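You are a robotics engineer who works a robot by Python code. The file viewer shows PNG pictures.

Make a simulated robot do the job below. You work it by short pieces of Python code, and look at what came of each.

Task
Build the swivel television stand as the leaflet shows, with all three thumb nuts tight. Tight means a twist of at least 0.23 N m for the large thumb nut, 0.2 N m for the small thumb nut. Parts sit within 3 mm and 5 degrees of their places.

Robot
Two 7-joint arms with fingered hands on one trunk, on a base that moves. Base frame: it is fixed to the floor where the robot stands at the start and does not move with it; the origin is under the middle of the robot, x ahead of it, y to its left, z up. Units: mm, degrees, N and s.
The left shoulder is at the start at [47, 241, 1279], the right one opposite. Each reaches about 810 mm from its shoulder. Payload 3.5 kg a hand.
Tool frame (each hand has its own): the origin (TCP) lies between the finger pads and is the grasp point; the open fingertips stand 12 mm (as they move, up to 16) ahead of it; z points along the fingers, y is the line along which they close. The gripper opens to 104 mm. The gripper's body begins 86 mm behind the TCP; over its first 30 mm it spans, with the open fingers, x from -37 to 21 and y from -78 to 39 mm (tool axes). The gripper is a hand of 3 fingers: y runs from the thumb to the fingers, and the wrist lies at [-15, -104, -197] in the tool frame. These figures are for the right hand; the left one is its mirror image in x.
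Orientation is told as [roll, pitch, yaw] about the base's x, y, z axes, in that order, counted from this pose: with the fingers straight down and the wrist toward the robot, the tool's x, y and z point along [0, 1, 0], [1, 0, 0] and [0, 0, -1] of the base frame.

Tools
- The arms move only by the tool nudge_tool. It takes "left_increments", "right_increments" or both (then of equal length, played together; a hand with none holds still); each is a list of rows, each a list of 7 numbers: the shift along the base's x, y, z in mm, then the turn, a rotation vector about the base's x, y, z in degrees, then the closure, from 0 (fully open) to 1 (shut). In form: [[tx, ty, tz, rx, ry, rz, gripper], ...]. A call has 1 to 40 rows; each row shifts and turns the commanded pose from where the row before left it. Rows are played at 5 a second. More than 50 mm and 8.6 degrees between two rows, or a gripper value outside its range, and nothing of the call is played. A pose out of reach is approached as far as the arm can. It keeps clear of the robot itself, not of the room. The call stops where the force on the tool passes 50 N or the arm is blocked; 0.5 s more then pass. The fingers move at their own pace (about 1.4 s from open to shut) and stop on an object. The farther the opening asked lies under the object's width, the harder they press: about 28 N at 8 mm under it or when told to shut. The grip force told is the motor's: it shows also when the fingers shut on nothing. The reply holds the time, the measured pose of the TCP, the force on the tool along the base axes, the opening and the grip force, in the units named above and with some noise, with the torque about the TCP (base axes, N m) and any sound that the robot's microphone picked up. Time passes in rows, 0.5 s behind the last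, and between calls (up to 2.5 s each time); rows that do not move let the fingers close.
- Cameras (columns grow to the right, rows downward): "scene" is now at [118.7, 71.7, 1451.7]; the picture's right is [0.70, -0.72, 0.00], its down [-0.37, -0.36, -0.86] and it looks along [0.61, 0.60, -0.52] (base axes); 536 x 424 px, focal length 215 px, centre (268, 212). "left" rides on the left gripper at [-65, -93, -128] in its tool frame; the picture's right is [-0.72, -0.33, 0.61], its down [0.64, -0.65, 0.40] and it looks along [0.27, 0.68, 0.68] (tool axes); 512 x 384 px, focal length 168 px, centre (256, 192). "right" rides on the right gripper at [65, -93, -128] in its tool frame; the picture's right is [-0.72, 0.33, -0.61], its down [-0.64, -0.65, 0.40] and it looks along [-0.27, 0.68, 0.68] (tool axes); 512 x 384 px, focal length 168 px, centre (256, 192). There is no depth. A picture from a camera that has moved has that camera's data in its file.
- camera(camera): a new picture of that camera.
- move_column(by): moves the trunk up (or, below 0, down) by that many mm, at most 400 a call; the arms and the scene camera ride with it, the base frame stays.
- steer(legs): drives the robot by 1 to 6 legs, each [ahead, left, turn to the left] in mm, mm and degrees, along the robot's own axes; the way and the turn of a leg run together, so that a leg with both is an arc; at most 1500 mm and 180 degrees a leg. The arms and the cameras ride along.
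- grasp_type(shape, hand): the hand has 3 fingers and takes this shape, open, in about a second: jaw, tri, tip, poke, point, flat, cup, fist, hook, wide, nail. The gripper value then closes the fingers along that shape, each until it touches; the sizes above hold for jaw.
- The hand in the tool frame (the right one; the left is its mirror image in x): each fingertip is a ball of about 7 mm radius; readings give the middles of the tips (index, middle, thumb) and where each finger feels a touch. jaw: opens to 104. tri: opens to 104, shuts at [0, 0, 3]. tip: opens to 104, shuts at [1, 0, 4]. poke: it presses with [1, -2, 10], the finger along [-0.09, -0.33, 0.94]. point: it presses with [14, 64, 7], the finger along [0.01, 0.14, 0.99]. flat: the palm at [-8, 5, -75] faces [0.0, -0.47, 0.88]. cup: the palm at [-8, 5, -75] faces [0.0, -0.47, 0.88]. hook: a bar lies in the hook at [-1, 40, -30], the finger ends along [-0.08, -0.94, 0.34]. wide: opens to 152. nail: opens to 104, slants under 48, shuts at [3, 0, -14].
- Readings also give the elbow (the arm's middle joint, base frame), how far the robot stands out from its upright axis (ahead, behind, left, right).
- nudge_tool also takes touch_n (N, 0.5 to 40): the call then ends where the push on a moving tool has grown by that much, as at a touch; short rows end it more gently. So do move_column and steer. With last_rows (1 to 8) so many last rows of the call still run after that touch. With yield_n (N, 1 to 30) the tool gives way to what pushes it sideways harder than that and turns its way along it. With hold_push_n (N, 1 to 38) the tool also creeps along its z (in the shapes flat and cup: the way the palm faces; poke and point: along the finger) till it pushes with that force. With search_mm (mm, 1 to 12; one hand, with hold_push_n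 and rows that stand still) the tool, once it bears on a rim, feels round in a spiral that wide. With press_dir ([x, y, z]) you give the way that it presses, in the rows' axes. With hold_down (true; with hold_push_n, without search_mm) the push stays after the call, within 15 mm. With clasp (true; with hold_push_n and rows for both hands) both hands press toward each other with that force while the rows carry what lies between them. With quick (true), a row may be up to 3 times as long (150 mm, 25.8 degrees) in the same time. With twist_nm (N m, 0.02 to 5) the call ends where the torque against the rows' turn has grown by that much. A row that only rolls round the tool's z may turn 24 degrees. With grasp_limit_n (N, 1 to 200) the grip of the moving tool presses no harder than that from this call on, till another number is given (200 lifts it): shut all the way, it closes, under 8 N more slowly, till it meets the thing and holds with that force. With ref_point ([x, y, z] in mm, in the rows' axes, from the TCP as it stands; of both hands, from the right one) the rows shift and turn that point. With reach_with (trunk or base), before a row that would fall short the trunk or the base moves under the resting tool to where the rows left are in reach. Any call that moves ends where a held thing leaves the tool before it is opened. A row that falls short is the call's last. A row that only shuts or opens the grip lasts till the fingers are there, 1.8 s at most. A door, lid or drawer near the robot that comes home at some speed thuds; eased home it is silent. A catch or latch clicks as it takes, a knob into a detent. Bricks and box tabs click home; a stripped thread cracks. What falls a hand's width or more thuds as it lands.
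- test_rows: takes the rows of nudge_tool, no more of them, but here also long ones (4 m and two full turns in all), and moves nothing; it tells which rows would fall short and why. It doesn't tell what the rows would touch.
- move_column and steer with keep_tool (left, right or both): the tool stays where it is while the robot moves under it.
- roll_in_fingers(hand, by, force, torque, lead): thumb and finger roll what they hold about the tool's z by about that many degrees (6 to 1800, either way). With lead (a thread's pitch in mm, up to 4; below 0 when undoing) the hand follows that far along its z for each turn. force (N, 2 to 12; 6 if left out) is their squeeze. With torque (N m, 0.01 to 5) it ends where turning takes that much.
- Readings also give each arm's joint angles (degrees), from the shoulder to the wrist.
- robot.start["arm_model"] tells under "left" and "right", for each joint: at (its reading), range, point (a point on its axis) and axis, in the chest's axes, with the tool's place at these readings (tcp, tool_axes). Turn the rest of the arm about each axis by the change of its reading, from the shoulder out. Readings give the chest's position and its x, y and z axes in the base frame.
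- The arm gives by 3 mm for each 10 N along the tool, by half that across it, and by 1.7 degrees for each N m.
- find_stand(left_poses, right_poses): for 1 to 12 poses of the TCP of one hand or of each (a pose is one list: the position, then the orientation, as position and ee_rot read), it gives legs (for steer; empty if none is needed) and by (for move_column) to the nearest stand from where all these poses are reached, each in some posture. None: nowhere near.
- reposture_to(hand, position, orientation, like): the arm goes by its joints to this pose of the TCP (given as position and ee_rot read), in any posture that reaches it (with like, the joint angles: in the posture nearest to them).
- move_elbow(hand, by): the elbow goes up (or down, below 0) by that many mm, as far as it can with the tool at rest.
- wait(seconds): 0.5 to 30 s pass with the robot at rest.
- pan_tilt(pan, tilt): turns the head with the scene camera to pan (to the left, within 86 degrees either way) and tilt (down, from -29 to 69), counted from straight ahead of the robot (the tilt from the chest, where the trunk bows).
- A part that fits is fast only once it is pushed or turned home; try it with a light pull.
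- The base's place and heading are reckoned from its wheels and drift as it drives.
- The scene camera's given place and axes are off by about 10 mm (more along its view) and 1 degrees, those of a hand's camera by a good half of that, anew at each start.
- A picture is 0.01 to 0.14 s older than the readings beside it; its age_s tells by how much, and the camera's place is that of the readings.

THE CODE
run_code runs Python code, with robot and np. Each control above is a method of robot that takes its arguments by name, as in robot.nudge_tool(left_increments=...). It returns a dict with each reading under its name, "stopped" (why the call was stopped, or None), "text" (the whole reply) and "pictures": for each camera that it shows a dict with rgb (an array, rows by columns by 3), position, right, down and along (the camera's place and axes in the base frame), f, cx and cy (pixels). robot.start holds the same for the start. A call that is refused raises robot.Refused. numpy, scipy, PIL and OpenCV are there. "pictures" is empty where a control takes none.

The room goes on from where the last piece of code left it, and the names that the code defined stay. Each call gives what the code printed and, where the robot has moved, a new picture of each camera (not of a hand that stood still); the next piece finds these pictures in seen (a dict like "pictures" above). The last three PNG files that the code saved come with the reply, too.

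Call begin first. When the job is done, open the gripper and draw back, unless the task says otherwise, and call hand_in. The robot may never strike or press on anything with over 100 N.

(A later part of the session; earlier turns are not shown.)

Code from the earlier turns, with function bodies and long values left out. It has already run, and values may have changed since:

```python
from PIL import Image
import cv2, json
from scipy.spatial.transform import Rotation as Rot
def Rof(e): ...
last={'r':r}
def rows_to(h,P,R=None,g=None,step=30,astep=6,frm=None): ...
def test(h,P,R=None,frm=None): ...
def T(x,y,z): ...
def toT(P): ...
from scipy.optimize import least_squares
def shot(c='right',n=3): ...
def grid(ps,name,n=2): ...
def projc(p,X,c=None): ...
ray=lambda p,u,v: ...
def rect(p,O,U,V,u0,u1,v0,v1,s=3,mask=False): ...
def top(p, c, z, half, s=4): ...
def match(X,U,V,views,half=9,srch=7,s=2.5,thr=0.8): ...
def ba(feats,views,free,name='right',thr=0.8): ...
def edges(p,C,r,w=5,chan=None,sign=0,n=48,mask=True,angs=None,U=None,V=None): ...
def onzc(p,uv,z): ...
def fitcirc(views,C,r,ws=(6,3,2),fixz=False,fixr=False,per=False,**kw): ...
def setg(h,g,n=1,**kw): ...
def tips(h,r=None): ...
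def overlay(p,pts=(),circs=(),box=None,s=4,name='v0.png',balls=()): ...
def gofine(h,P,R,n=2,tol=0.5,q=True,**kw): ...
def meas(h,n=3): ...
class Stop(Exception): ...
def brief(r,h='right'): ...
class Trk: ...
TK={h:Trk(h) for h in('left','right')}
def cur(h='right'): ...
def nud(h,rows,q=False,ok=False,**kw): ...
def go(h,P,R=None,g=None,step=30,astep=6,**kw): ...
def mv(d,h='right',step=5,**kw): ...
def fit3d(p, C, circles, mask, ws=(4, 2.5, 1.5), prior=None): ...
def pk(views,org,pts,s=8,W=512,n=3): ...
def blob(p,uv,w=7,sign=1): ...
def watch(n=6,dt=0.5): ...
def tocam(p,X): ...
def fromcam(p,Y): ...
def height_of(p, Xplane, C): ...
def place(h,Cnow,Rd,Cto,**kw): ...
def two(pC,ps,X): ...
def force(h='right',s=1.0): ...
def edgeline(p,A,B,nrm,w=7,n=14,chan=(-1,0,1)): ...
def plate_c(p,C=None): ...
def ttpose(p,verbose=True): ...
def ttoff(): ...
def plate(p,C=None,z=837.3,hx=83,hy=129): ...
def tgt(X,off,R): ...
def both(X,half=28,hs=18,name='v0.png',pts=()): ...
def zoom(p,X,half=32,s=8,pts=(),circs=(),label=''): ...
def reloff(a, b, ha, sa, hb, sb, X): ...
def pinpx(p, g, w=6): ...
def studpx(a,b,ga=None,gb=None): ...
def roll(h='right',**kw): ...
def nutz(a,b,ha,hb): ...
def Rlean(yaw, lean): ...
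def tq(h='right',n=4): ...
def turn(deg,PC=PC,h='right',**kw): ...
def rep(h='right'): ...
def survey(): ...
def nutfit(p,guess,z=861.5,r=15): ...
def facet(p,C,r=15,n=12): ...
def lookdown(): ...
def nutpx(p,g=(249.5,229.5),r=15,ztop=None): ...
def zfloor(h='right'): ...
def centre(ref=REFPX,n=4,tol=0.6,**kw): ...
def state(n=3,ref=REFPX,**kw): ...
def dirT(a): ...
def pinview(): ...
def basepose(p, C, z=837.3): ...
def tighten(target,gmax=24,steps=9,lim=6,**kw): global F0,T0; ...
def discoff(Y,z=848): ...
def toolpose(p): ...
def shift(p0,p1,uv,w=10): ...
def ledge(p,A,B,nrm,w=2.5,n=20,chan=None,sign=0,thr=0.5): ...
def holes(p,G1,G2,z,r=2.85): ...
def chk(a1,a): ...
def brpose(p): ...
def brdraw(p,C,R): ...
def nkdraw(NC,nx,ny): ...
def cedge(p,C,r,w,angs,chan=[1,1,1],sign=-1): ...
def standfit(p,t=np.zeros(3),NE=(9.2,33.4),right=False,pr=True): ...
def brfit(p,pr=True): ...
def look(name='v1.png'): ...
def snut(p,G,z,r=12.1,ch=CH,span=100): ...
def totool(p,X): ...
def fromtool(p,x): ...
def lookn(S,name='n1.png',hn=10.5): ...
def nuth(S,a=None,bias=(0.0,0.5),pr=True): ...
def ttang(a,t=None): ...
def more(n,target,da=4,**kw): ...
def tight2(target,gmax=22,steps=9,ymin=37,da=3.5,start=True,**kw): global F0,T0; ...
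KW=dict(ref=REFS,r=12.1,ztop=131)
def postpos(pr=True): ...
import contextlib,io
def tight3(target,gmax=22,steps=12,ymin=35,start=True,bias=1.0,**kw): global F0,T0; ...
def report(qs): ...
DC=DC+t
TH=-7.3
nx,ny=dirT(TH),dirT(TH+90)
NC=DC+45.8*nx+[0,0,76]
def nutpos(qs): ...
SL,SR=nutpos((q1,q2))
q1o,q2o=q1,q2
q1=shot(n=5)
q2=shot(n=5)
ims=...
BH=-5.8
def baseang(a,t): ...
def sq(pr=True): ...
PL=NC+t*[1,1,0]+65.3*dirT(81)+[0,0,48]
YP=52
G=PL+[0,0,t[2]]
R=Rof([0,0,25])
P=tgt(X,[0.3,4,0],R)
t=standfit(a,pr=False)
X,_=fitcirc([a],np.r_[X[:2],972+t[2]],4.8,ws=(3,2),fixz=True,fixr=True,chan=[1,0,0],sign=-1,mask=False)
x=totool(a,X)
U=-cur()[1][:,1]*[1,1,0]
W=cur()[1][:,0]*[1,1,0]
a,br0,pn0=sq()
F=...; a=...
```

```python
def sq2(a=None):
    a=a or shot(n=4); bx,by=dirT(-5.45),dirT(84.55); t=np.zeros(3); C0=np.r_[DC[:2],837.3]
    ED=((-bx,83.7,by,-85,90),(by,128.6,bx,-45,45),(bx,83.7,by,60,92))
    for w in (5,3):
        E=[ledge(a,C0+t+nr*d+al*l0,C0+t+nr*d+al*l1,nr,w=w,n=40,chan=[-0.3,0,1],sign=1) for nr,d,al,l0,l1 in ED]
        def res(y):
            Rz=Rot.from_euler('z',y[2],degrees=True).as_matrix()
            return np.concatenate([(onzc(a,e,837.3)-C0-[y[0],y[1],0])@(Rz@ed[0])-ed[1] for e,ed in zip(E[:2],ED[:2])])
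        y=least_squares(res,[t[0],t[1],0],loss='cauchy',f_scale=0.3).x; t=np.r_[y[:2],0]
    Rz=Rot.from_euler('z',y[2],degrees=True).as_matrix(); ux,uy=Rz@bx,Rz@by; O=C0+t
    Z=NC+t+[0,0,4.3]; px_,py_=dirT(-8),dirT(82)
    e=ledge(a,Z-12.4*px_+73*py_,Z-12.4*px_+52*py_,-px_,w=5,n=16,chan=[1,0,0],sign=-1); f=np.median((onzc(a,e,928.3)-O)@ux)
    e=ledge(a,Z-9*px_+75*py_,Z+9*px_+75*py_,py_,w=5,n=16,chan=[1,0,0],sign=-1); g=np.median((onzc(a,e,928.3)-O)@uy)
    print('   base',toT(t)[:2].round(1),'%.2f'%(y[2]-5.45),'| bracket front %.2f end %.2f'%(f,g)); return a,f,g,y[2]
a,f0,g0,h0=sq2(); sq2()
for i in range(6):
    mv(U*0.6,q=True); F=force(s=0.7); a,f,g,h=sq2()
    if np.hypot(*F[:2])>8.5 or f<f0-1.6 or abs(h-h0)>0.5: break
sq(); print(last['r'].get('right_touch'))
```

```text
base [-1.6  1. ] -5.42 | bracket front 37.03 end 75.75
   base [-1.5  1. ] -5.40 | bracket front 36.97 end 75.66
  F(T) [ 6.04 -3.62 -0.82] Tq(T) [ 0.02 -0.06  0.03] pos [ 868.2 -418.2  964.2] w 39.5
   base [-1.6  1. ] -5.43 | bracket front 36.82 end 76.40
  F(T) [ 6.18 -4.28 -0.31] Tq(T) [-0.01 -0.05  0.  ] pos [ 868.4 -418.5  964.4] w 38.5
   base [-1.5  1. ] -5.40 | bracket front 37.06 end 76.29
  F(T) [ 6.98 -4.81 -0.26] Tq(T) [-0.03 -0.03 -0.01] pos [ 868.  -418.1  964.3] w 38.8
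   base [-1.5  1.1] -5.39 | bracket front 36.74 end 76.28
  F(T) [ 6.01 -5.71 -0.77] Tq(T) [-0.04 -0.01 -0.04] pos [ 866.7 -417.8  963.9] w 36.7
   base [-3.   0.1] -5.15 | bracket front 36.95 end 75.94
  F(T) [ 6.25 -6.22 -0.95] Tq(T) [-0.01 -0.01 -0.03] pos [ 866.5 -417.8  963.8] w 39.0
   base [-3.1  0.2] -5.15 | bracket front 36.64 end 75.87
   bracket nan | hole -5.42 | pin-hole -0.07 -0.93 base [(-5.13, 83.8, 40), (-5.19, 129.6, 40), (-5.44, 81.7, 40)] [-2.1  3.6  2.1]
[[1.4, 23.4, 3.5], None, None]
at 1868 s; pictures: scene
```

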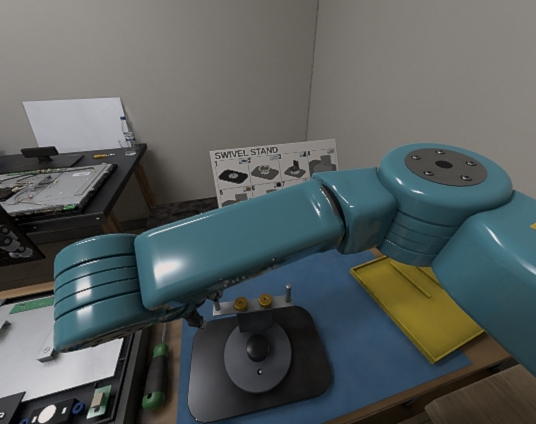

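```python
mv(-U*12,step=2,q=True); F=force(s=0.6); a,f,g,h=sq2()
P,R=cur(); go('right',np.r_[P[:2],1010],R,step=8,touch_n=4,q=True)
go('right',T(900,-620,1010),Rof([0,0,75]),step=20,astep=5,q=True)
r=robot.wait(seconds=0.5); last['r']=r; TK['left'].reset(r)
print(toT(r['left_position']),r['left_ee_rot'],r['left_grip_width'],r.get('left_joints'),{k:r[k] for k in r if 'elbow' in k or 'joint' in k})
for yw in (20,35,50):
    print(yw,test('left',T(774,-419,850),[0,0,yw],cur('left'))[:400])
b=shot('scene',3); l=shot('left',2)
Image.fromarray(cv2.resize(b['rgb'],None,fx=2,fy=2,interpolation=cv2.INTER_CUBIC)).save('v1.png')
Image.fromarray(cv2.resize(l['rgb'],None,fx=2,fy=2,interpolation=cv2.INTER_CUBIC)).save('v0.png')
```

```text
F(T) [ 0.36 -0.12 -0.16] Tq(T) [-0.01 -0.01 -0.02] pos [ 872.1 -422.   965.1] w 36.5
   base [-2.4 -0.2] -5.14 | bracket front 37.00 end 76.41
[ 936.91 -120.37 1053.8 ] [0.0, 0.0, 44.6] 103.6 None {'left_joint angles': [0.2, 72.1, 44.4, 131.1, 78.4, -95.3, 27.7], 'left_elbow': [275.1, 624.5, 1078.8], 'right_joint angles': [111.4, 40.0, -93.0, 120.3, 70.1, -66.4, 55.9], 'right_elbow': [1104.9, 117.3, 1205.4]}
20 left hand would fall short: row 2, 3, 4, 5, 6, 7, 8, 9 (row 2: joint 4 at its end (1 is at the shoulder); short by 6.0 mm and 0.0 degrees; the last pose is in reach with the trunk moved by 50.0 mm; with reach_with the robot looks for a place from which the rows are in reach)
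left fingertips at the last pose, as now bent (base frame): [[805.0, 474.0, 848.0], [800.0, 491.0, 847.0], [693.0, 440.0, 84
35 left hand would fall short: row 2, 3, 4, 5, 6, 7, 8, 9 (row 2: joint 4 at its end (1 is at the shoulder); short by 12.0 mm and 0.0 degrees; the last pose is in reach with the trunk moved by 50.0 mm; with reach_with the robot looks for a place from which the rows are in reach)
left fingertips at the last pose, as now bent (base frame): [[800.0, 488.0, 848.0], [791.0, 503.0, 847.0], [700.0, 426.0, 8
50 left hand would fall short: row 2, 3, 4, 5, 6, 7, 8, 9 (row 2: joint 4 at its end (1 is at the shoulder); short by 16.0 mm and 0.0 degrees; the last pose is in reach with the trunk moved by 100.0 mm; with reach_with the robot looks for a place from which the rows are in reach)
left fingertips at the last pose, as now bent (base frame): [[791.0, 501.0, 848.0], [778.0, 512.0, 847.0], [711.0, 415.0,
at 1875 s; pictures: scene, right, v1.png, v0.png
```

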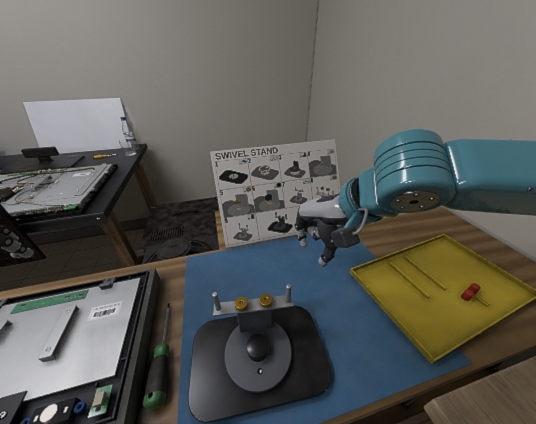

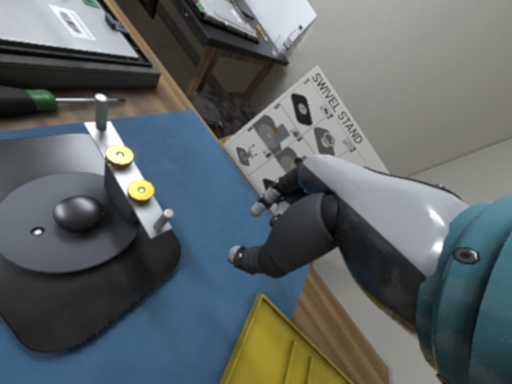

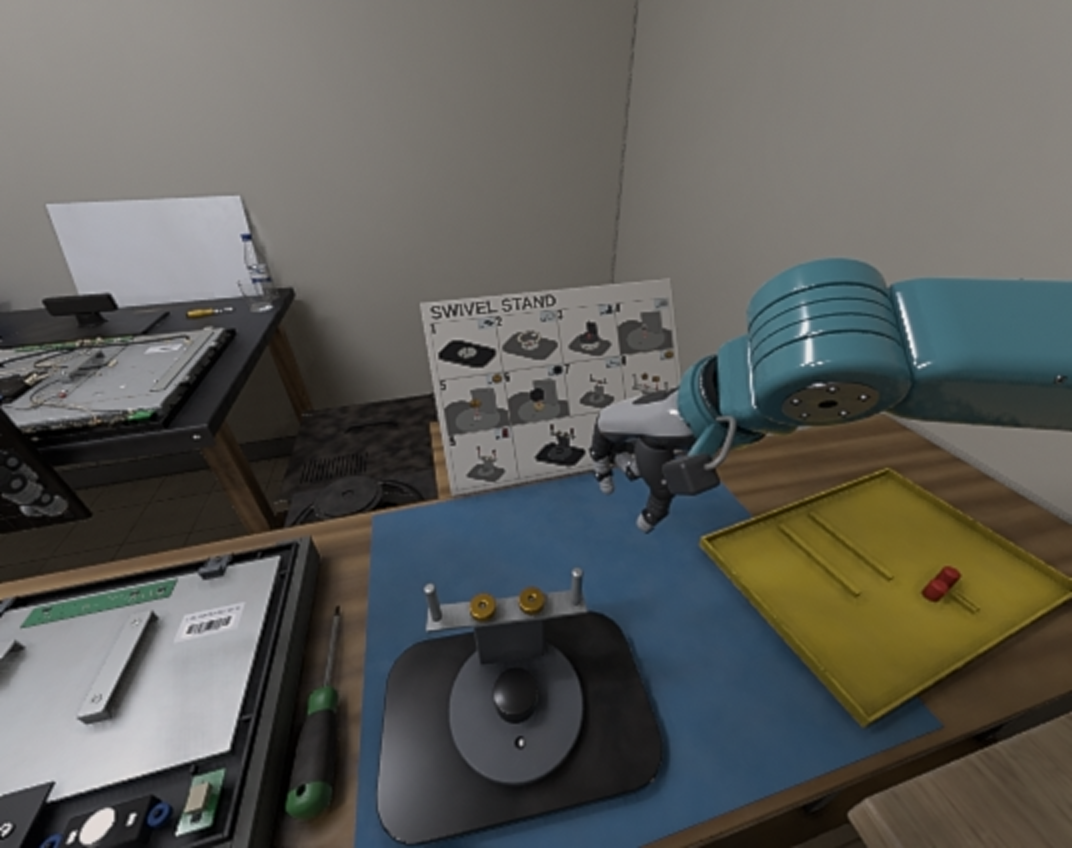

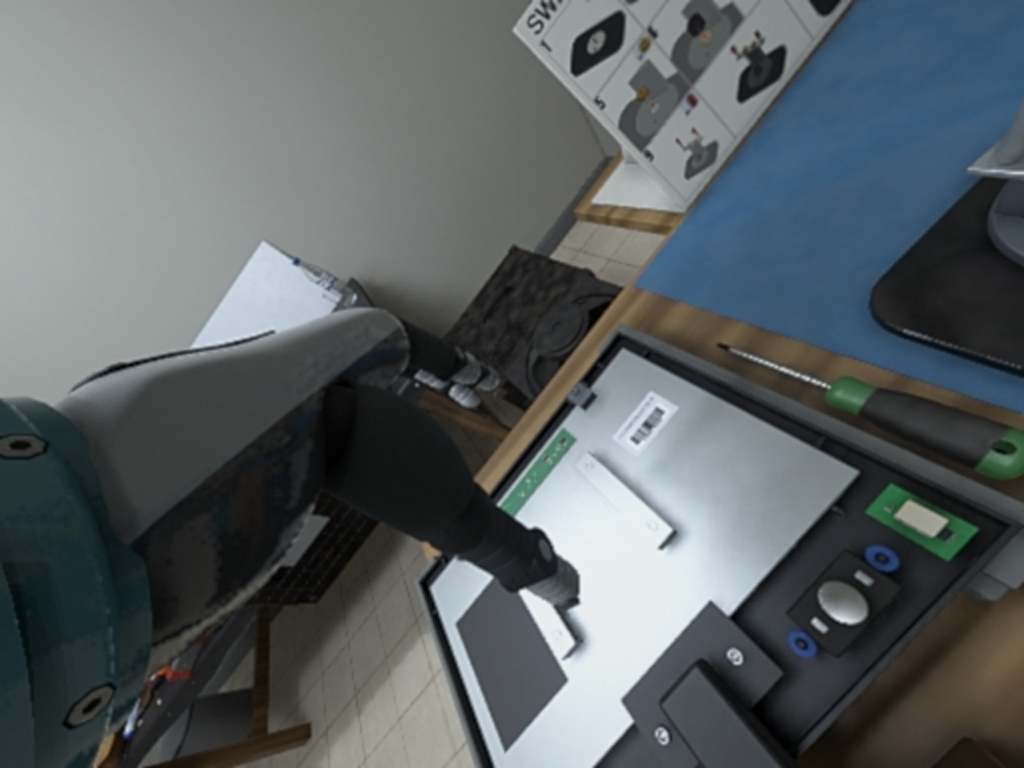

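```python
def path_rows(h,pts):
    rows=[]; frm=cur(h)
    for P,R in pts:
        rows+=rows_to(h,P,R,None,45,8,frm); frm=(P,R)
    return rows
def tpath(h,pts):
    rows=path_rows(h,pts); t=robot.test_rows(**{h+'_increments':rows[:40]})['text']; return len(rows),t.split('\n')[0][:330]
for yw in (-40,-20,0,15):
    R=Rof([0,0,yw])
    print(yw,tpath('left',[(T(930,-330,1000),R),(T(800,-390,920),R),(T(774,-419,900),R),(T(774,-419,850),R)]))
print(toT(r['chest_position']) if 'chest_position' in r else [k for k in r])
```

```text
-40 (18, 'every row is in reach')
-20 (16, 'left hand would fall short: row 13, 14 (row 13: joint 4 at its end (1 is at the shoulder); short by 26.0 mm and 0.0 degrees; the last pose is in reach with the trunk moved by 50.0 mm; with reach_with the robot looks for a place from which the rows are in reach)')
0 (13, 'left hand would fall short: row 9, 10, 11 (row 9: joint 4 at its end (1 is at the shoulder); short by 37.0 mm and 0.0 degrees; the last pose is in reach with the trunk moved by 50.0 mm; with reach_with the robot looks for a place from which the rows are in reach)')
15 (12, 'left hand would fall short: row 7, 8, 9, 10 (row 7: joint 4 at its end (1 is at the shoulder); short by 26.0 mm and 0.0 degrees; the last pose is in reach with the trunk moved by 50.0 mm; with reach_with the robot looks for a place from which the rows are in reach)')
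['stopped', 'text', 'time_s', 'left_position', 'left_ee_rot', 'left_force', 'left_mean force', 'left_wrist_torque', 'left_grip_width', 'left_grip_force', 'left_shape', 'left_fingertips', 'left_joint angles', 'left_elbow', 'right_position', 'right_ee_rot', 'right_force', 'right_mean force', 'right_wrist_torque', 'right_grip_width', 'right_grip_force', 'right_shape', 'right_fingertips', 'right_joint angles', 'right_elbow', 'trunk travel left (down, up)', 'robot x, y, heading', 'stands out', 'chest position', 'chest axes', 'head pan, tilt', 'pictures']
at 1875 s; pictures: scene
```

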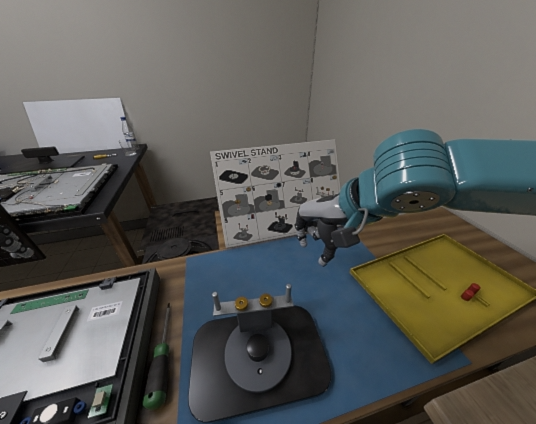

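```python
RL=Rof([0,0,-42])
setg('left',0.97,3,grasp_limit_n=8)
r=go('left',T(930,-300,1040),RL,step=25,astep=6,touch_n=8); print(toT(r['left_elbow']),r['left_joint angles'])
r=go('left',T(830,-370,980),RL,step=20,astep=6,touch_n=8); print(toT(r['left_elbow']),r['left_joint angles'])
```

```text
g 0.97 w 4.3 gf 0.0 [[-5.4, 7.9, 3.9], [11.4, 8.4, 3.9], [-0.1, -10.1, 3.5]] F [0.3, 1.0, -1.1]
t 1887.3 stop: None | T [ 928.8 -298.7 1041.1] rot [-0.2, -0.1, -42.1] F [0.2, 0.7, -0.1] Tq [0.0, -0.01, 0.0] w 4.7 gf 0.1
[ 778.61    5.2  1273.  ] [-29.4, 120.1, 41.3, 109.7, 143.3, -58.9, -60.5]
t 1893.3 stop: None | T [ 828.7 -369.6  980.4] rot [-0.1, -0.2, -41.9] F [0.1, 0.3, 0.3] Tq [-0.01, 0.0, 0.02] w 4.7 gf 0.1
[ 792.14  -26.82 1296.6 ] [-30.1, 128.4, 36.1, 133.7, 131.3, -31.2, -40.8]
at 1893 s; pictures: scene, left
```

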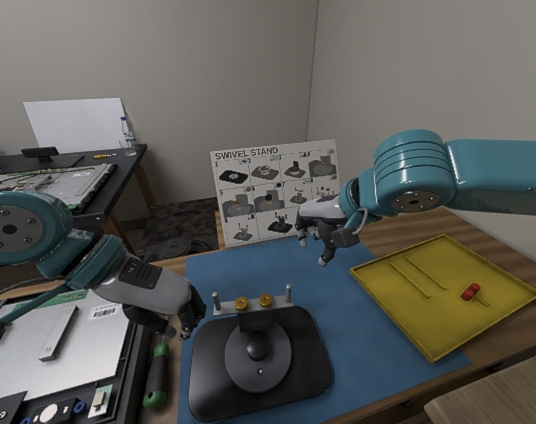

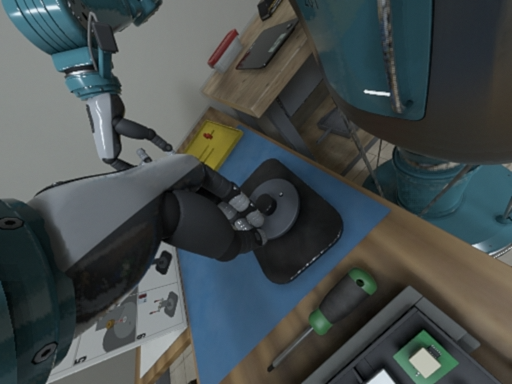

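```python
print(tpath('left',[(T(815,-385,920),RL),(T(775,-405,885),RL),(T(775,-405,848),RL)]))
r=go('left',T(815,-385,920),RL,step=10,touch_n=4)
r=go('left',T(775,-405,885),RL,step=10,touch_n=4)
r=go('left',T(775,-405,864),RL,step=5,touch_n=3); print(toT(r['left_elbow']),r['left_joint angles'])
l=shot('left',3); b=shot('scene',3); a=shot()
X=T(775,-405,837.3)
grid([zoom(l,X,60,4.5,pts=[X]),zoom(b,X,45,6,pts=[X]),zoom(a,X,60,4.5,pts=[X])],'v1.png',3)
```

```text
(5, 'every row is in reach')
t 1896.3 stop: None | T [ 814.9 -384.1  920.2] rot [-0.1, -0.2, -41.9] F [0.3, -0.2, 0.5] Tq [-0.01, 0.01, 0.01] w 4.7 gf 0.1
t 1899.0 stop: None | T [ 775.1 -403.7  886.5] rot [0.1, 0.4, -42.0] F [0.3, -0.2, -0.7] Tq [0.01, 0.02, 0.01] w 4.7 gf 0.1
t 1900.3 stop: None | T [ 773.7 -405.1  865.1] rot [0.2, 0.3, -42.0] F [-0.3, -0.5, -0.2] Tq [0.0, 0.01, -0.03] w 4.7 gf 0.0
[ 865.44  -87.39 1229.7 ] [-56.9, 138.8, 39.7, 139.5, 57.8, -19.0, 22.9]
at 1900 s; pictures: scene, left, v1.png
```

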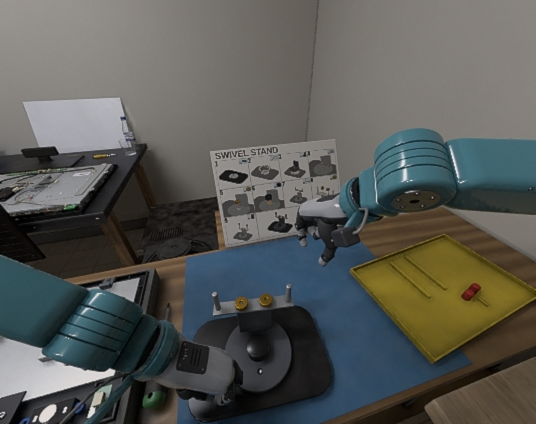

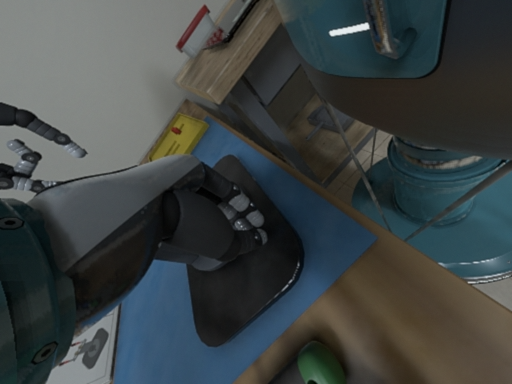

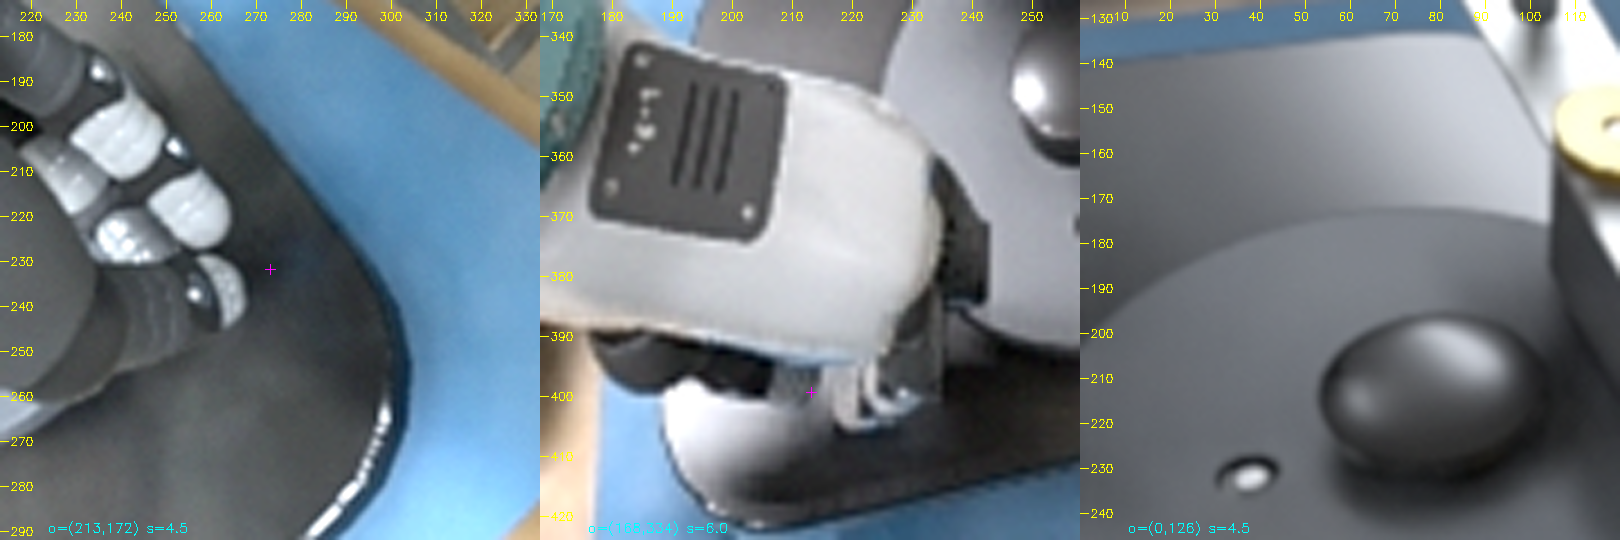

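```python
PR=NC+T(-1,1,0)-64.7*dirT(81)+[0,0,48]; print(toT(PR))
R=Rof([0,0,85]); P=tgt(PR,[0.0,-4,0],R); P[2]=1005
print(test('right',P,R,cur())[:200])
go('right',P,R,step=15,astep=5,touch_n=5)
P[2]=987; go('right',P,R,step=5,touch_n=3,q=True); force(s=0.5)
a=shot(); t=standfit(a); X,_=fitcirc([a],np.r_[PR[:2],972+t[2]],4.8,ws=(4,3,2),fixz=True,fixr=True,chan=[1,0,0],sign=-1,mask=False); x=totool(a,X); print(x)
Image.fromarray(cv2.resize(a['rgb'],None,fx=2,fy=2,interpolation=cv2.INTER_CUBIC)).save('v0.png')
grid([zoom(a,(240,229),60,6,circs=[(X,5),(X-[0,0,44],5)])],'n1.png',1)
```

```text
[ 862.53 -557.51  972.  ]
every row is in reach
right fingertips at the last pose, as now bent (base frame): [[916.0, 498.0, 1001.0], [922.0, 467.0, 1052.0], [911.0, 443.0, 1002.0]]
t 1903.6 stop: None | T [ 865.6 -555.6 1005.5] rot [-0.1, 0.2, 84.7] F [0.1, 0.5, -0.4] Tq [-0.01, 0.02, -0.02] w 39.3 gf 0.0
  F(T) [ 0.22  0.44 -0.07] Tq(T) [ 0.02 -0.03  0.01] pos [ 863.5 -554.3  987.7] w 39.3
stand shift [-0.43  0.86 -4.27] front 8.41 left 33.84 53 20 10
circle [ 867.58 -559.36  967.73] r 4.80 n 48 views 1 mad 0.16
[-4.26  0.2  21.67]
at 1905 s; pictures: scene, right, v0.png, n1.png
```

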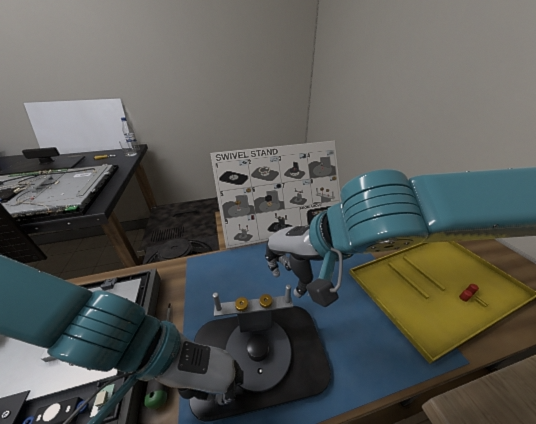

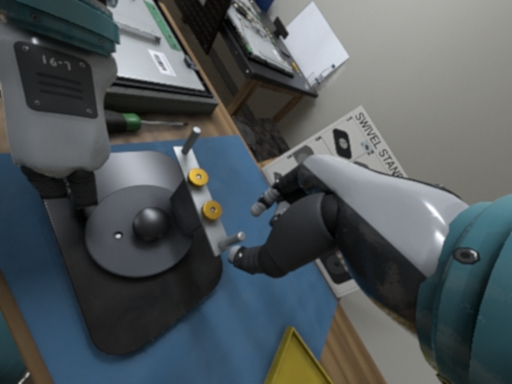

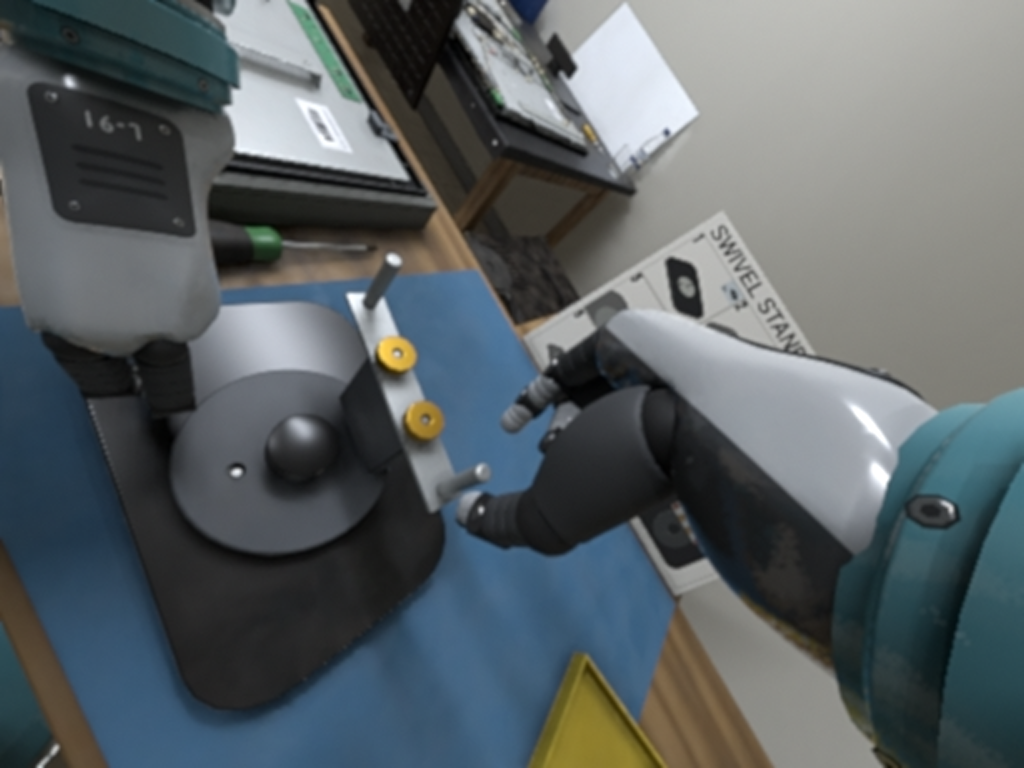

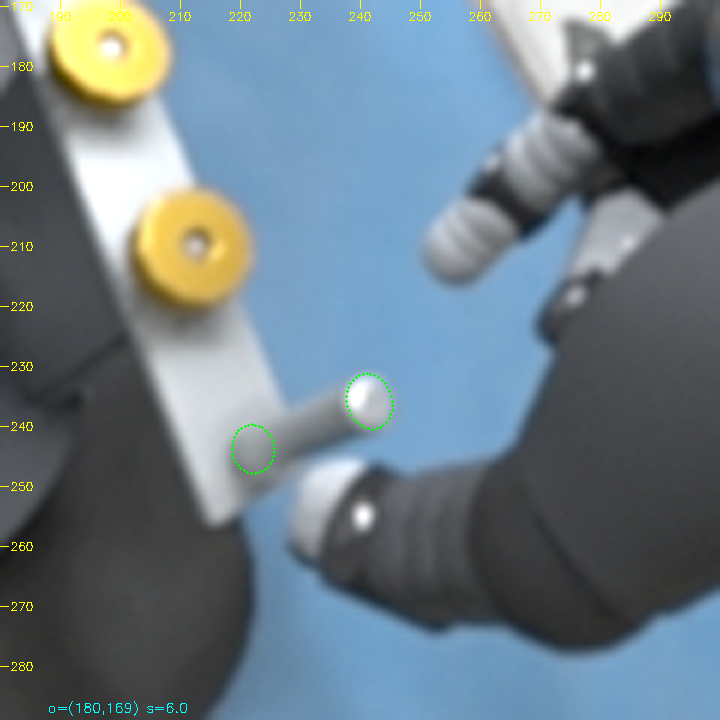

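```python
def postx(a,G,z=971.3):
    with contextlib.redirect_stdout(io.StringIO()): X,_=fitcirc([a],np.r_[G[:2],z],4.8,ws=(4,3,2),fixz=True,fixr=True,chan=[1,0,0],sign=-1,mask=False)
    return X
X=postx(a,onzc(a,projc(a,X),971.3)[0]); x=totool(a,X); print(x)
U=cur()[1][:,1]*[1,1,0]; W=cur()[1][:,0]*[1,1,0]
mv(W*(x[0]-0.3)+U*(x[1]+8)+[0,0,-(x[2]+6)],step=4,touch_n=3,q=True); force(s=0.5)
a=shot(); X=postx(a,X); x=totool(a,X); print(x)
r=mv([0,0,-16],h='left',step=3,touch_n=3,ok=True)
TK['left'].reset(r)
r=nud('left',[[0,0,0,0,0,0,0.97]]*10,hold_push_n=20,hold_down=True); print(r.get('left_touch'),r['left_fingertips'])
force('left'); force()
a=shot()
grid([zoom(a,(240,229),60,6,circs=[(X,5),(X-[0,0,44],5)]),zoom(a,(110,220),60,6)],'n1.png',2)
```

```text
[-2.63 -1.9  18.1 ]
  F(T) [ 0.32 -0.08  0.18] Tq(T) [-0.01  0.01 -0.01] pos [ 871.6 -555.6  963.6] w 39.3
[ 0.46 -7.26 -4.86]
t 1909.2 stop: None | T [ 774.7 -404.   847.9] rot [0.1, 0.3, -42.0] F [0.4, 0.4, 0.0] Tq [-0.01, 0.02, 0.04] w 4.7 gf 0.0
t 1911.7 stop: None | T [ 773.4 -406.6  847.8] rot [0.2, 0.1, -42.2] F [0.5, 0.5, 19.9] Tq [0.05, 0.12, 0.01] w 2.3 gf 0.1
   extra {'left_mean force': [-2.21, 1.69, 19.07], 'left_still pressing with': 20, 'left_touch': [[-10.1, 8.7, 12.4], [6.6, 6.3, 12.1], [-2.9, -11.2, 12.1]]}
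[[-10.1, 8.7, 12.4], [6.6, 6.3, 12.1], [-2.9, -11.2, 12.1]] [[-5.7, 7.9, 4.6], [11.3, 9.0, 3.6], [0.0, -7.3, 3.6]]
  F(T) [-0.3  -0.45 19.86] Tq(T) [0.13 0.09 0.02] pos [ 773.2 -406.9  847.6] w 4.4
  F(T) [0.01 0.08 0.36] Tq(T) [-0.    0.04 -0.01] pos [ 871.  -555.5  964.6] w 39.3
at 1914 s; pictures: scene, right, left, n1.png
```

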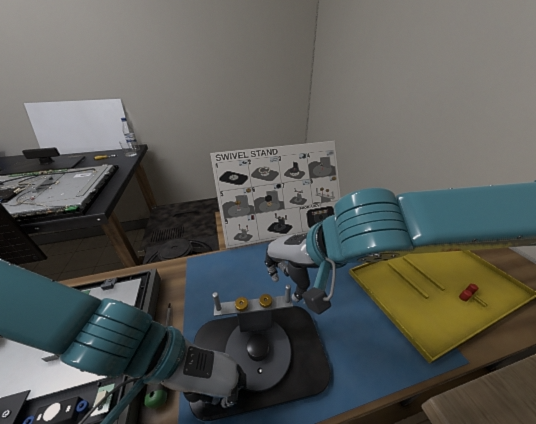

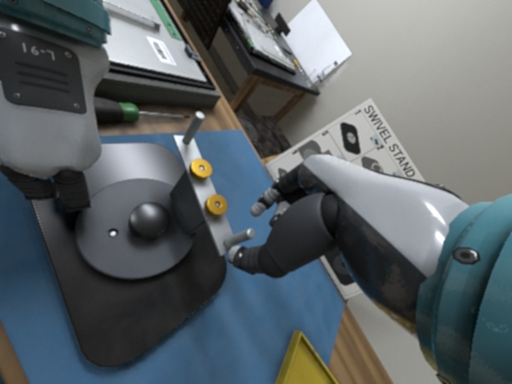

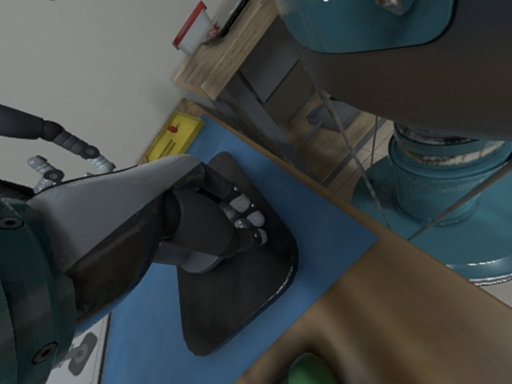

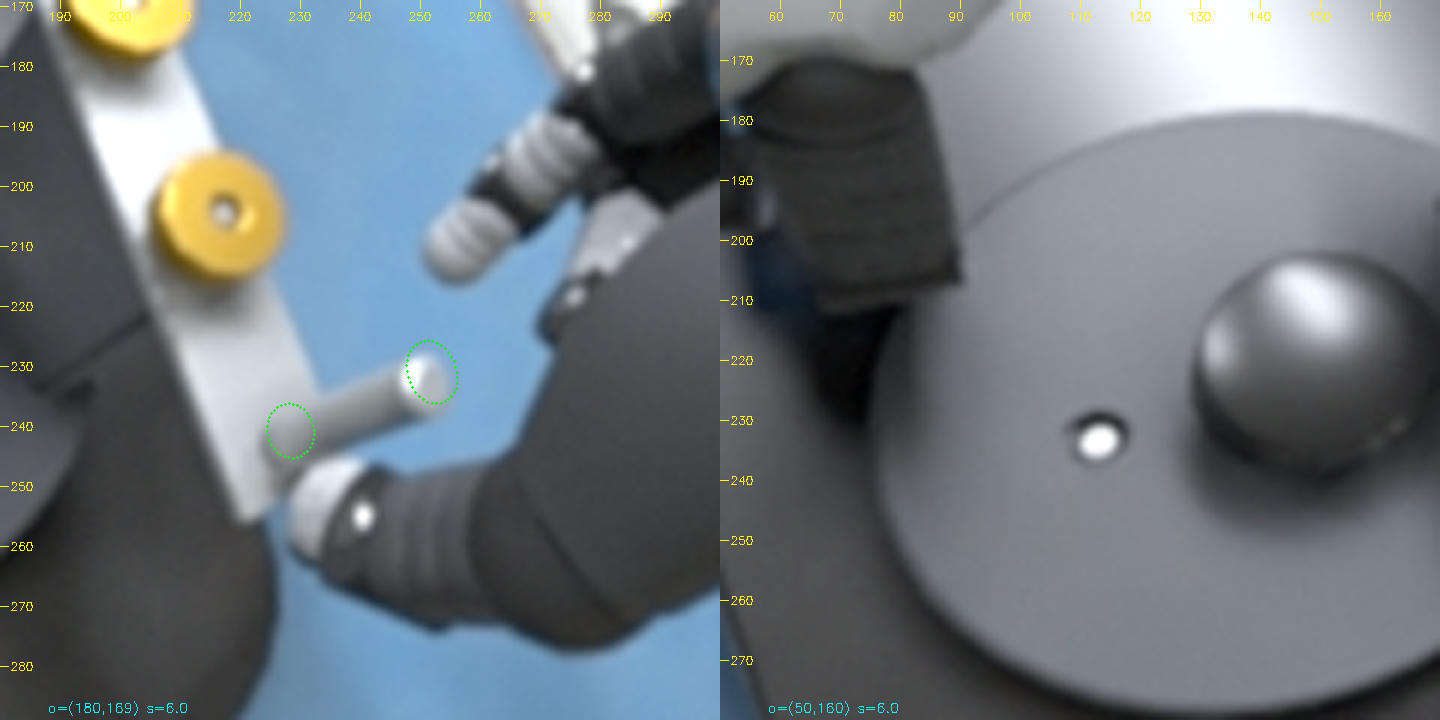

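```python
def linefit(a,C,nr,al,d,segs,z,w=4,chan=[1,0,0],sign=-1):
    C=np.r_[C[:2],z]
    e=np.vstack([ledge(a,C+nr*d+al*l0,C+nr*d+al*l1,nr,w=w,n=int(abs(l1-l0)/1.5),chan=chan,sign=sign) for l0,l1 in segs]); Q=onzc(a,e,z)-C; u=Q@al; v=Q@nr
    k=least_squares(lambda k:k[0]*u+k[1]-v,[0,np.median(v)],loss='cauchy',f_scale=0.3).x
    return np.degrees(k[0])*np.cross(al,nr)[2],k[1]
def sq3(a=None):
    a=a or shot(n=4); bx,by=dirT(-5.3),dirT(84.7); px_,py_=dirT(-8),dirT(82)
    h1,d1=linefit(a,DC,-bx,by,83.7,[(-90,15)],837.3,w=6,chan=[-0.3,0,1],sign=1)
    h2,d2=linefit(a,DC,-by,bx,128.6,[(-48,45)],837.3,w=6,chan=[-0.3,0,1],sign=1)
    h3,d3=linefit(a,NC,-px_,py_,12.4,[(-72,-38),(-8,8),(38,52)],928.3,w=5)
    with contextlib.redirect_stdout(io.StringIO()): H,_=fitcirc([a],DC+T(-1,1,0)-36.4*dirT(-6.5),5.0,ws=(3,2,1.5),fixz=True,fixr=True,chan=[1,1,1],sign=1,mask=False,angs=np.r_[60:300:6])
    pin=onzc(a,blob(a,projc(a,H),5,-1),H[2])[0]-H
    print('   base %.2f %.2f (%.1f %.1f) bracket %.2f (%.1f) rel %.2f | pin-hole %.2f %.2f'%(h1-5.3,h2-5.3,d1,d2,h3-8,d3,h3-8-((h1+h2)/2-5.3),pin@nx,pin@ny))
    return a,h3-8-((h1+h2)/2-5.3)
a,r0=sq3(); a,r0b=sq3(); r0=(r0+r0b)/2; AS0=a
X=postx(a,X); x=totool(a,X); print(x)
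mv(W*(x[0]-0.3)+U*(x[1]+14),step=2,touch_n=2,q=True); F=force(s=0.6)
for i in range(16):
    Ft=cur()[1].T@F
    mv(U*(0.9 if np.hypot(*F[:2])<2 else 0.7),q=True); F=force(s=0.7); a,rl=sq3(); Ft=cur()[1].T@F
    if np.hypot(*F[:2])>12 or rl>r0+1.2 or abs(Ft[0])>4.5: break
print(last['r'].get('right_touch'),last['r']['right_fingertips'],last['r']['left_force'])
grid([zoom(a,(240,229),60,6),zoom(a,(110,220),60,6)],'n1.png',2)
```

```text
base -4.97 -5.53 (87.9 133.7) bracket -8.97 (15.6) rel -3.72 | pin-hole 0.06 -0.93
   base -4.97 -5.45 (87.9 133.6) bracket -8.98 (15.6) rel -3.77 | pin-hole 0.06 -0.92
[ 1.42 -7.99 -6.91]
  F(T) [-0.09  0.02 -0.33] Tq(T) [-0.01  0.01  0.01] pos [ 875.9 -551.4  963.4] w 39.5
  F(T) [-0.44  0.02 -0.18] Tq(T) [-0.03  0.04  0.02] pos [ 877.  -550.9  963.7] w 41.9
   base -4.99 -5.37 (86.9 133.7) bracket -9.05 (14.2) rel -3.87 | pin-hole 0.00 -0.94
  F(T) [-1.35 -0.78  0.75] Tq(T) [ 0.01 -0.02 -0.01] pos [ 876.9 -550.4  963.3] w 38.9
   base -5.02 -5.38 (86.8 133.7) bracket -9.00 (14.2) rel -3.80 | pin-hole -0.05 -0.80
  F(T) [-2.65 -1.49 -0.29] Tq(T) [ 0.01 -0.02 -0.01] pos [ 878.3 -549.   963.5] w 40.4
   base -4.98 -7.69 (87.9 132.6) bracket -9.06 (14.5) rel -2.73 | pin-hole 0.26 -1.04
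  F(T) [-3.94 -2.24  0.53] Tq(T) [0.   0.01 0.02] pos [ 878.4 -549.2  962.8] w 40.5
   base -5.01 -5.37 (86.6 133.6) bracket -9.14 (14.0) rel -3.94 | pin-hole -0.02 -0.79
  F(T) [-4.29 -2.29  0.49] Tq(T) [-0.02  0.03  0.02] pos [ 878.2 -549.2  963.1] w 40.4
   base -5.08 -5.41 (86.5 133.6) bracket -9.13 (14.0) rel -3.88 | pin-hole 0.34 -0.96
  F(T) [-5.02 -2.84  0.09] Tq(T) [-0.06  0.01  0.03] pos [ 878.7 -549.   963. ] w 40.1
   base -5.07 -5.39 (86.6 133.6) bracket -9.09 (14.0) rel -3.86 | pin-hole 0.13 -0.87
  F(T) [-6.4  -3.41  0.5 ] Tq(T) [-0.04 -0.01  0.03] pos [ 878.9 -549.   963.2] w 40.1
   base -5.07 -5.15 (87.0 133.7) bracket -9.07 (13.4) rel -3.97 | pin-hole 0.25 -0.91
  F(T) [-6.78 -3.88  0.3 ] Tq(T) [0.   0.07 0.02] pos [ 879.1 -549.   963. ] w 40.0
   base -5.04 -5.18 (87.0 133.7) bracket -9.09 (13.4) rel -3.97 | pin-hole 0.13 -0.86
  F(T) [-8.53 -4.18  1.02] Tq(T) [-0.04  0.07  0.04] pos [ 879.5 -550.4  962.8] w 39.9
   base -4.94 -5.43 (87.1 133.6) bracket -8.97 (14.5) rel -3.78 | pin-hole 0.14 -0.86
  F(T) [-10.24  -5.63   0.43] Tq(T) [-0.04  0.01  0.06] pos [ 879.7 -550.1  962.6] w 40.5
   base -4.97 -5.33 (87.0 133.6) bracket -8.94 (14.5) rel -3.80 | pin-hole 0.10 -0.90
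  F(T) [-10.75  -6.08   1.13] Tq(T) [-0.01  0.05  0.02] pos [ 879.5 -550.2  962.5] w 40.0
   base -5.00 -5.37 (86.9 133.6) bracket -8.90 (14.4) rel -3.72 | pin-hole -0.01 -0.87
[None, None, [0.6, -22.9, 3.1]] [[0.5, 26.7, 4.7], [-9.8, -4.0, -46.7], [-0.1, -28.5, 2.3]] [0.3, 0.6, 20.2]
at 1930 s; pictures: scene, right, n1.png
```

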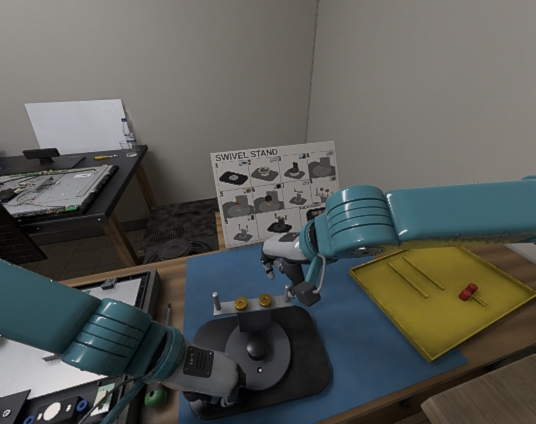

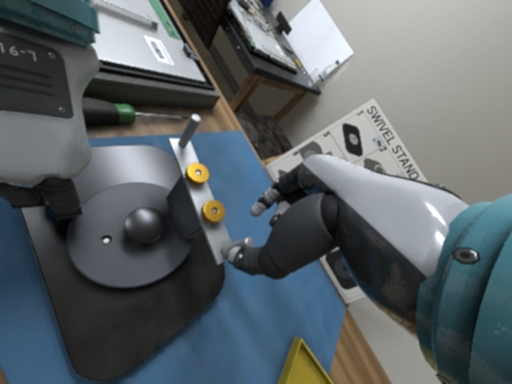

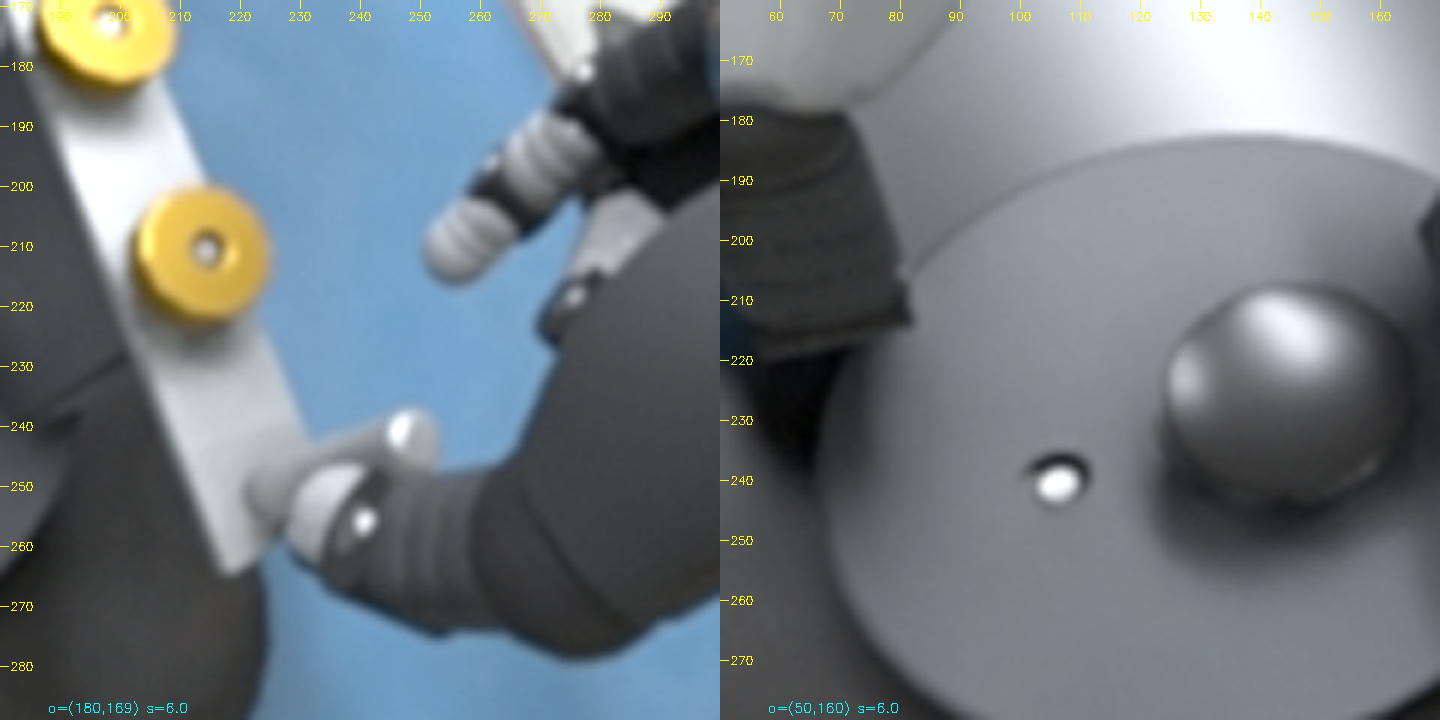

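```python
r0=-3.85
for i in range(9):
    mv(U*0.7,q=True); F=force(s=0.7); a,rl=sq3(); Ft=cur()[1].T@F; print('      ',last['r'].get('right_touch')[2],last['r']['left_force'])
    if np.hypot(*F[:2])>17.5 or rl>r0+1.3 or abs(Ft[0])>4.5: break
grid([zoom(a,(240,229),60,6),zoom(a,(110,220),60,6)],'n1.png',2)
```

```text
F(T) [-12.13  -6.15   1.98] Tq(T) [-0.    0.07  0.04] pos [ 879.2 -550.9  963.2] w 39.7
   base -4.95 -5.45 (86.2 133.6) bracket -8.91 (13.1) rel -3.71 | pin-hole 0.06 -0.93
       [0.1, -23.5, 2.7] [0.2, 1.2, 18.4]
  F(T) [-12.53  -6.58   1.25] Tq(T) [-0.03  0.07  0.02] pos [ 880.9 -550.   961.6] w 38.8
   base -4.35 -5.29 (84.8 133.6) bracket -8.22 (11.9) rel -3.39 | pin-hole 0.07 -0.73
       [0.6, -23.0, 2.5] [-1.1, 1.5, 19.6]
  F(T) [-12.51  -6.92   1.68] Tq(T) [-0.04  0.08  0.03] pos [ 881.3 -550.2  961.6] w 38.8
   base -4.32 -5.29 (84.8 133.7) bracket -8.18 (11.8) rel -3.38 | pin-hole 0.17 -0.73
       [1.4, -23.1, 3.3] [-1.1, 2.5, 21.6]
  F(T) [-12.41  -7.11   1.77] Tq(T) [-0.02  0.07  0.04] pos [ 881.6 -549.9  962.6] w 39.1
   base -4.03 -5.19 (84.1 133.6) bracket -7.96 (10.7) rel -3.35 | pin-hole 0.04 -0.86
       [1.1, -23.2, 2.9] [0.3, 1.0, 22.0]
  F(T) [-12.24  -7.5    1.69] Tq(T) [-0.03  0.11  0.07] pos [ 883.5 -549.1  961.8] w 39.1
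   base -3.91 -5.01 (84.4 132.6) bracket -7.71 (12.4) rel -3.25 | pin-hole 0.21 -0.80
       [0.8, -23.5, 3.3] [2.4, -0.6, 17.3]
  F(T) [-12.18  -6.79   1.78] Tq(T) [-0.06  0.07  0.03] pos [ 883.4 -549.5  962.1] w 40.0
   base -3.91 -5.12 (84.1 133.4) bracket -7.71 (11.2) rel -3.19 | pin-hole 0.23 -0.91
       [0.6, -23.7, 2.9] [0.5, 0.3, 19.3]
  F(T) [-11.65  -6.76   1.55] Tq(T) [-0.02  0.08  0.06] pos [ 883.5 -549.7  962. ] w 39.2
   base -3.61 -4.76 (83.6 133.1) bracket -7.37 (10.8) rel -3.19 | pin-hole 0.08 -0.77
       [0.5, -22.9, 3.2] [0.9, 1.2, 18.5]
  F(T) [-11.83  -7.69   1.58] Tq(T) [-0.07  0.05  0.02] pos [ 884.7 -548.4  962.6] w 39.2
   base -3.31 -4.70 (83.9 133.3) bracket -7.05 (11.0) rel -3.04 | pin-hole 0.03 -0.76
       [0.9, -22.9, 3.2] [-1.1, 0.9, 21.8]
  F(T) [-11.22  -6.71  -0.08] Tq(T) [-0.04  0.    0.02] pos [ 886.7 -549.1  962. ] w 38.8
   base -2.34 -3.39 (82.0 131.5) bracket -6.52 (9.5) rel -3.66 | pin-hole 6.20 -3.16
       [1.7, -21.3, 3.2] [1.6, 0.6, 18.6]
at 1943 s; pictures: scene, right, n1.png
```

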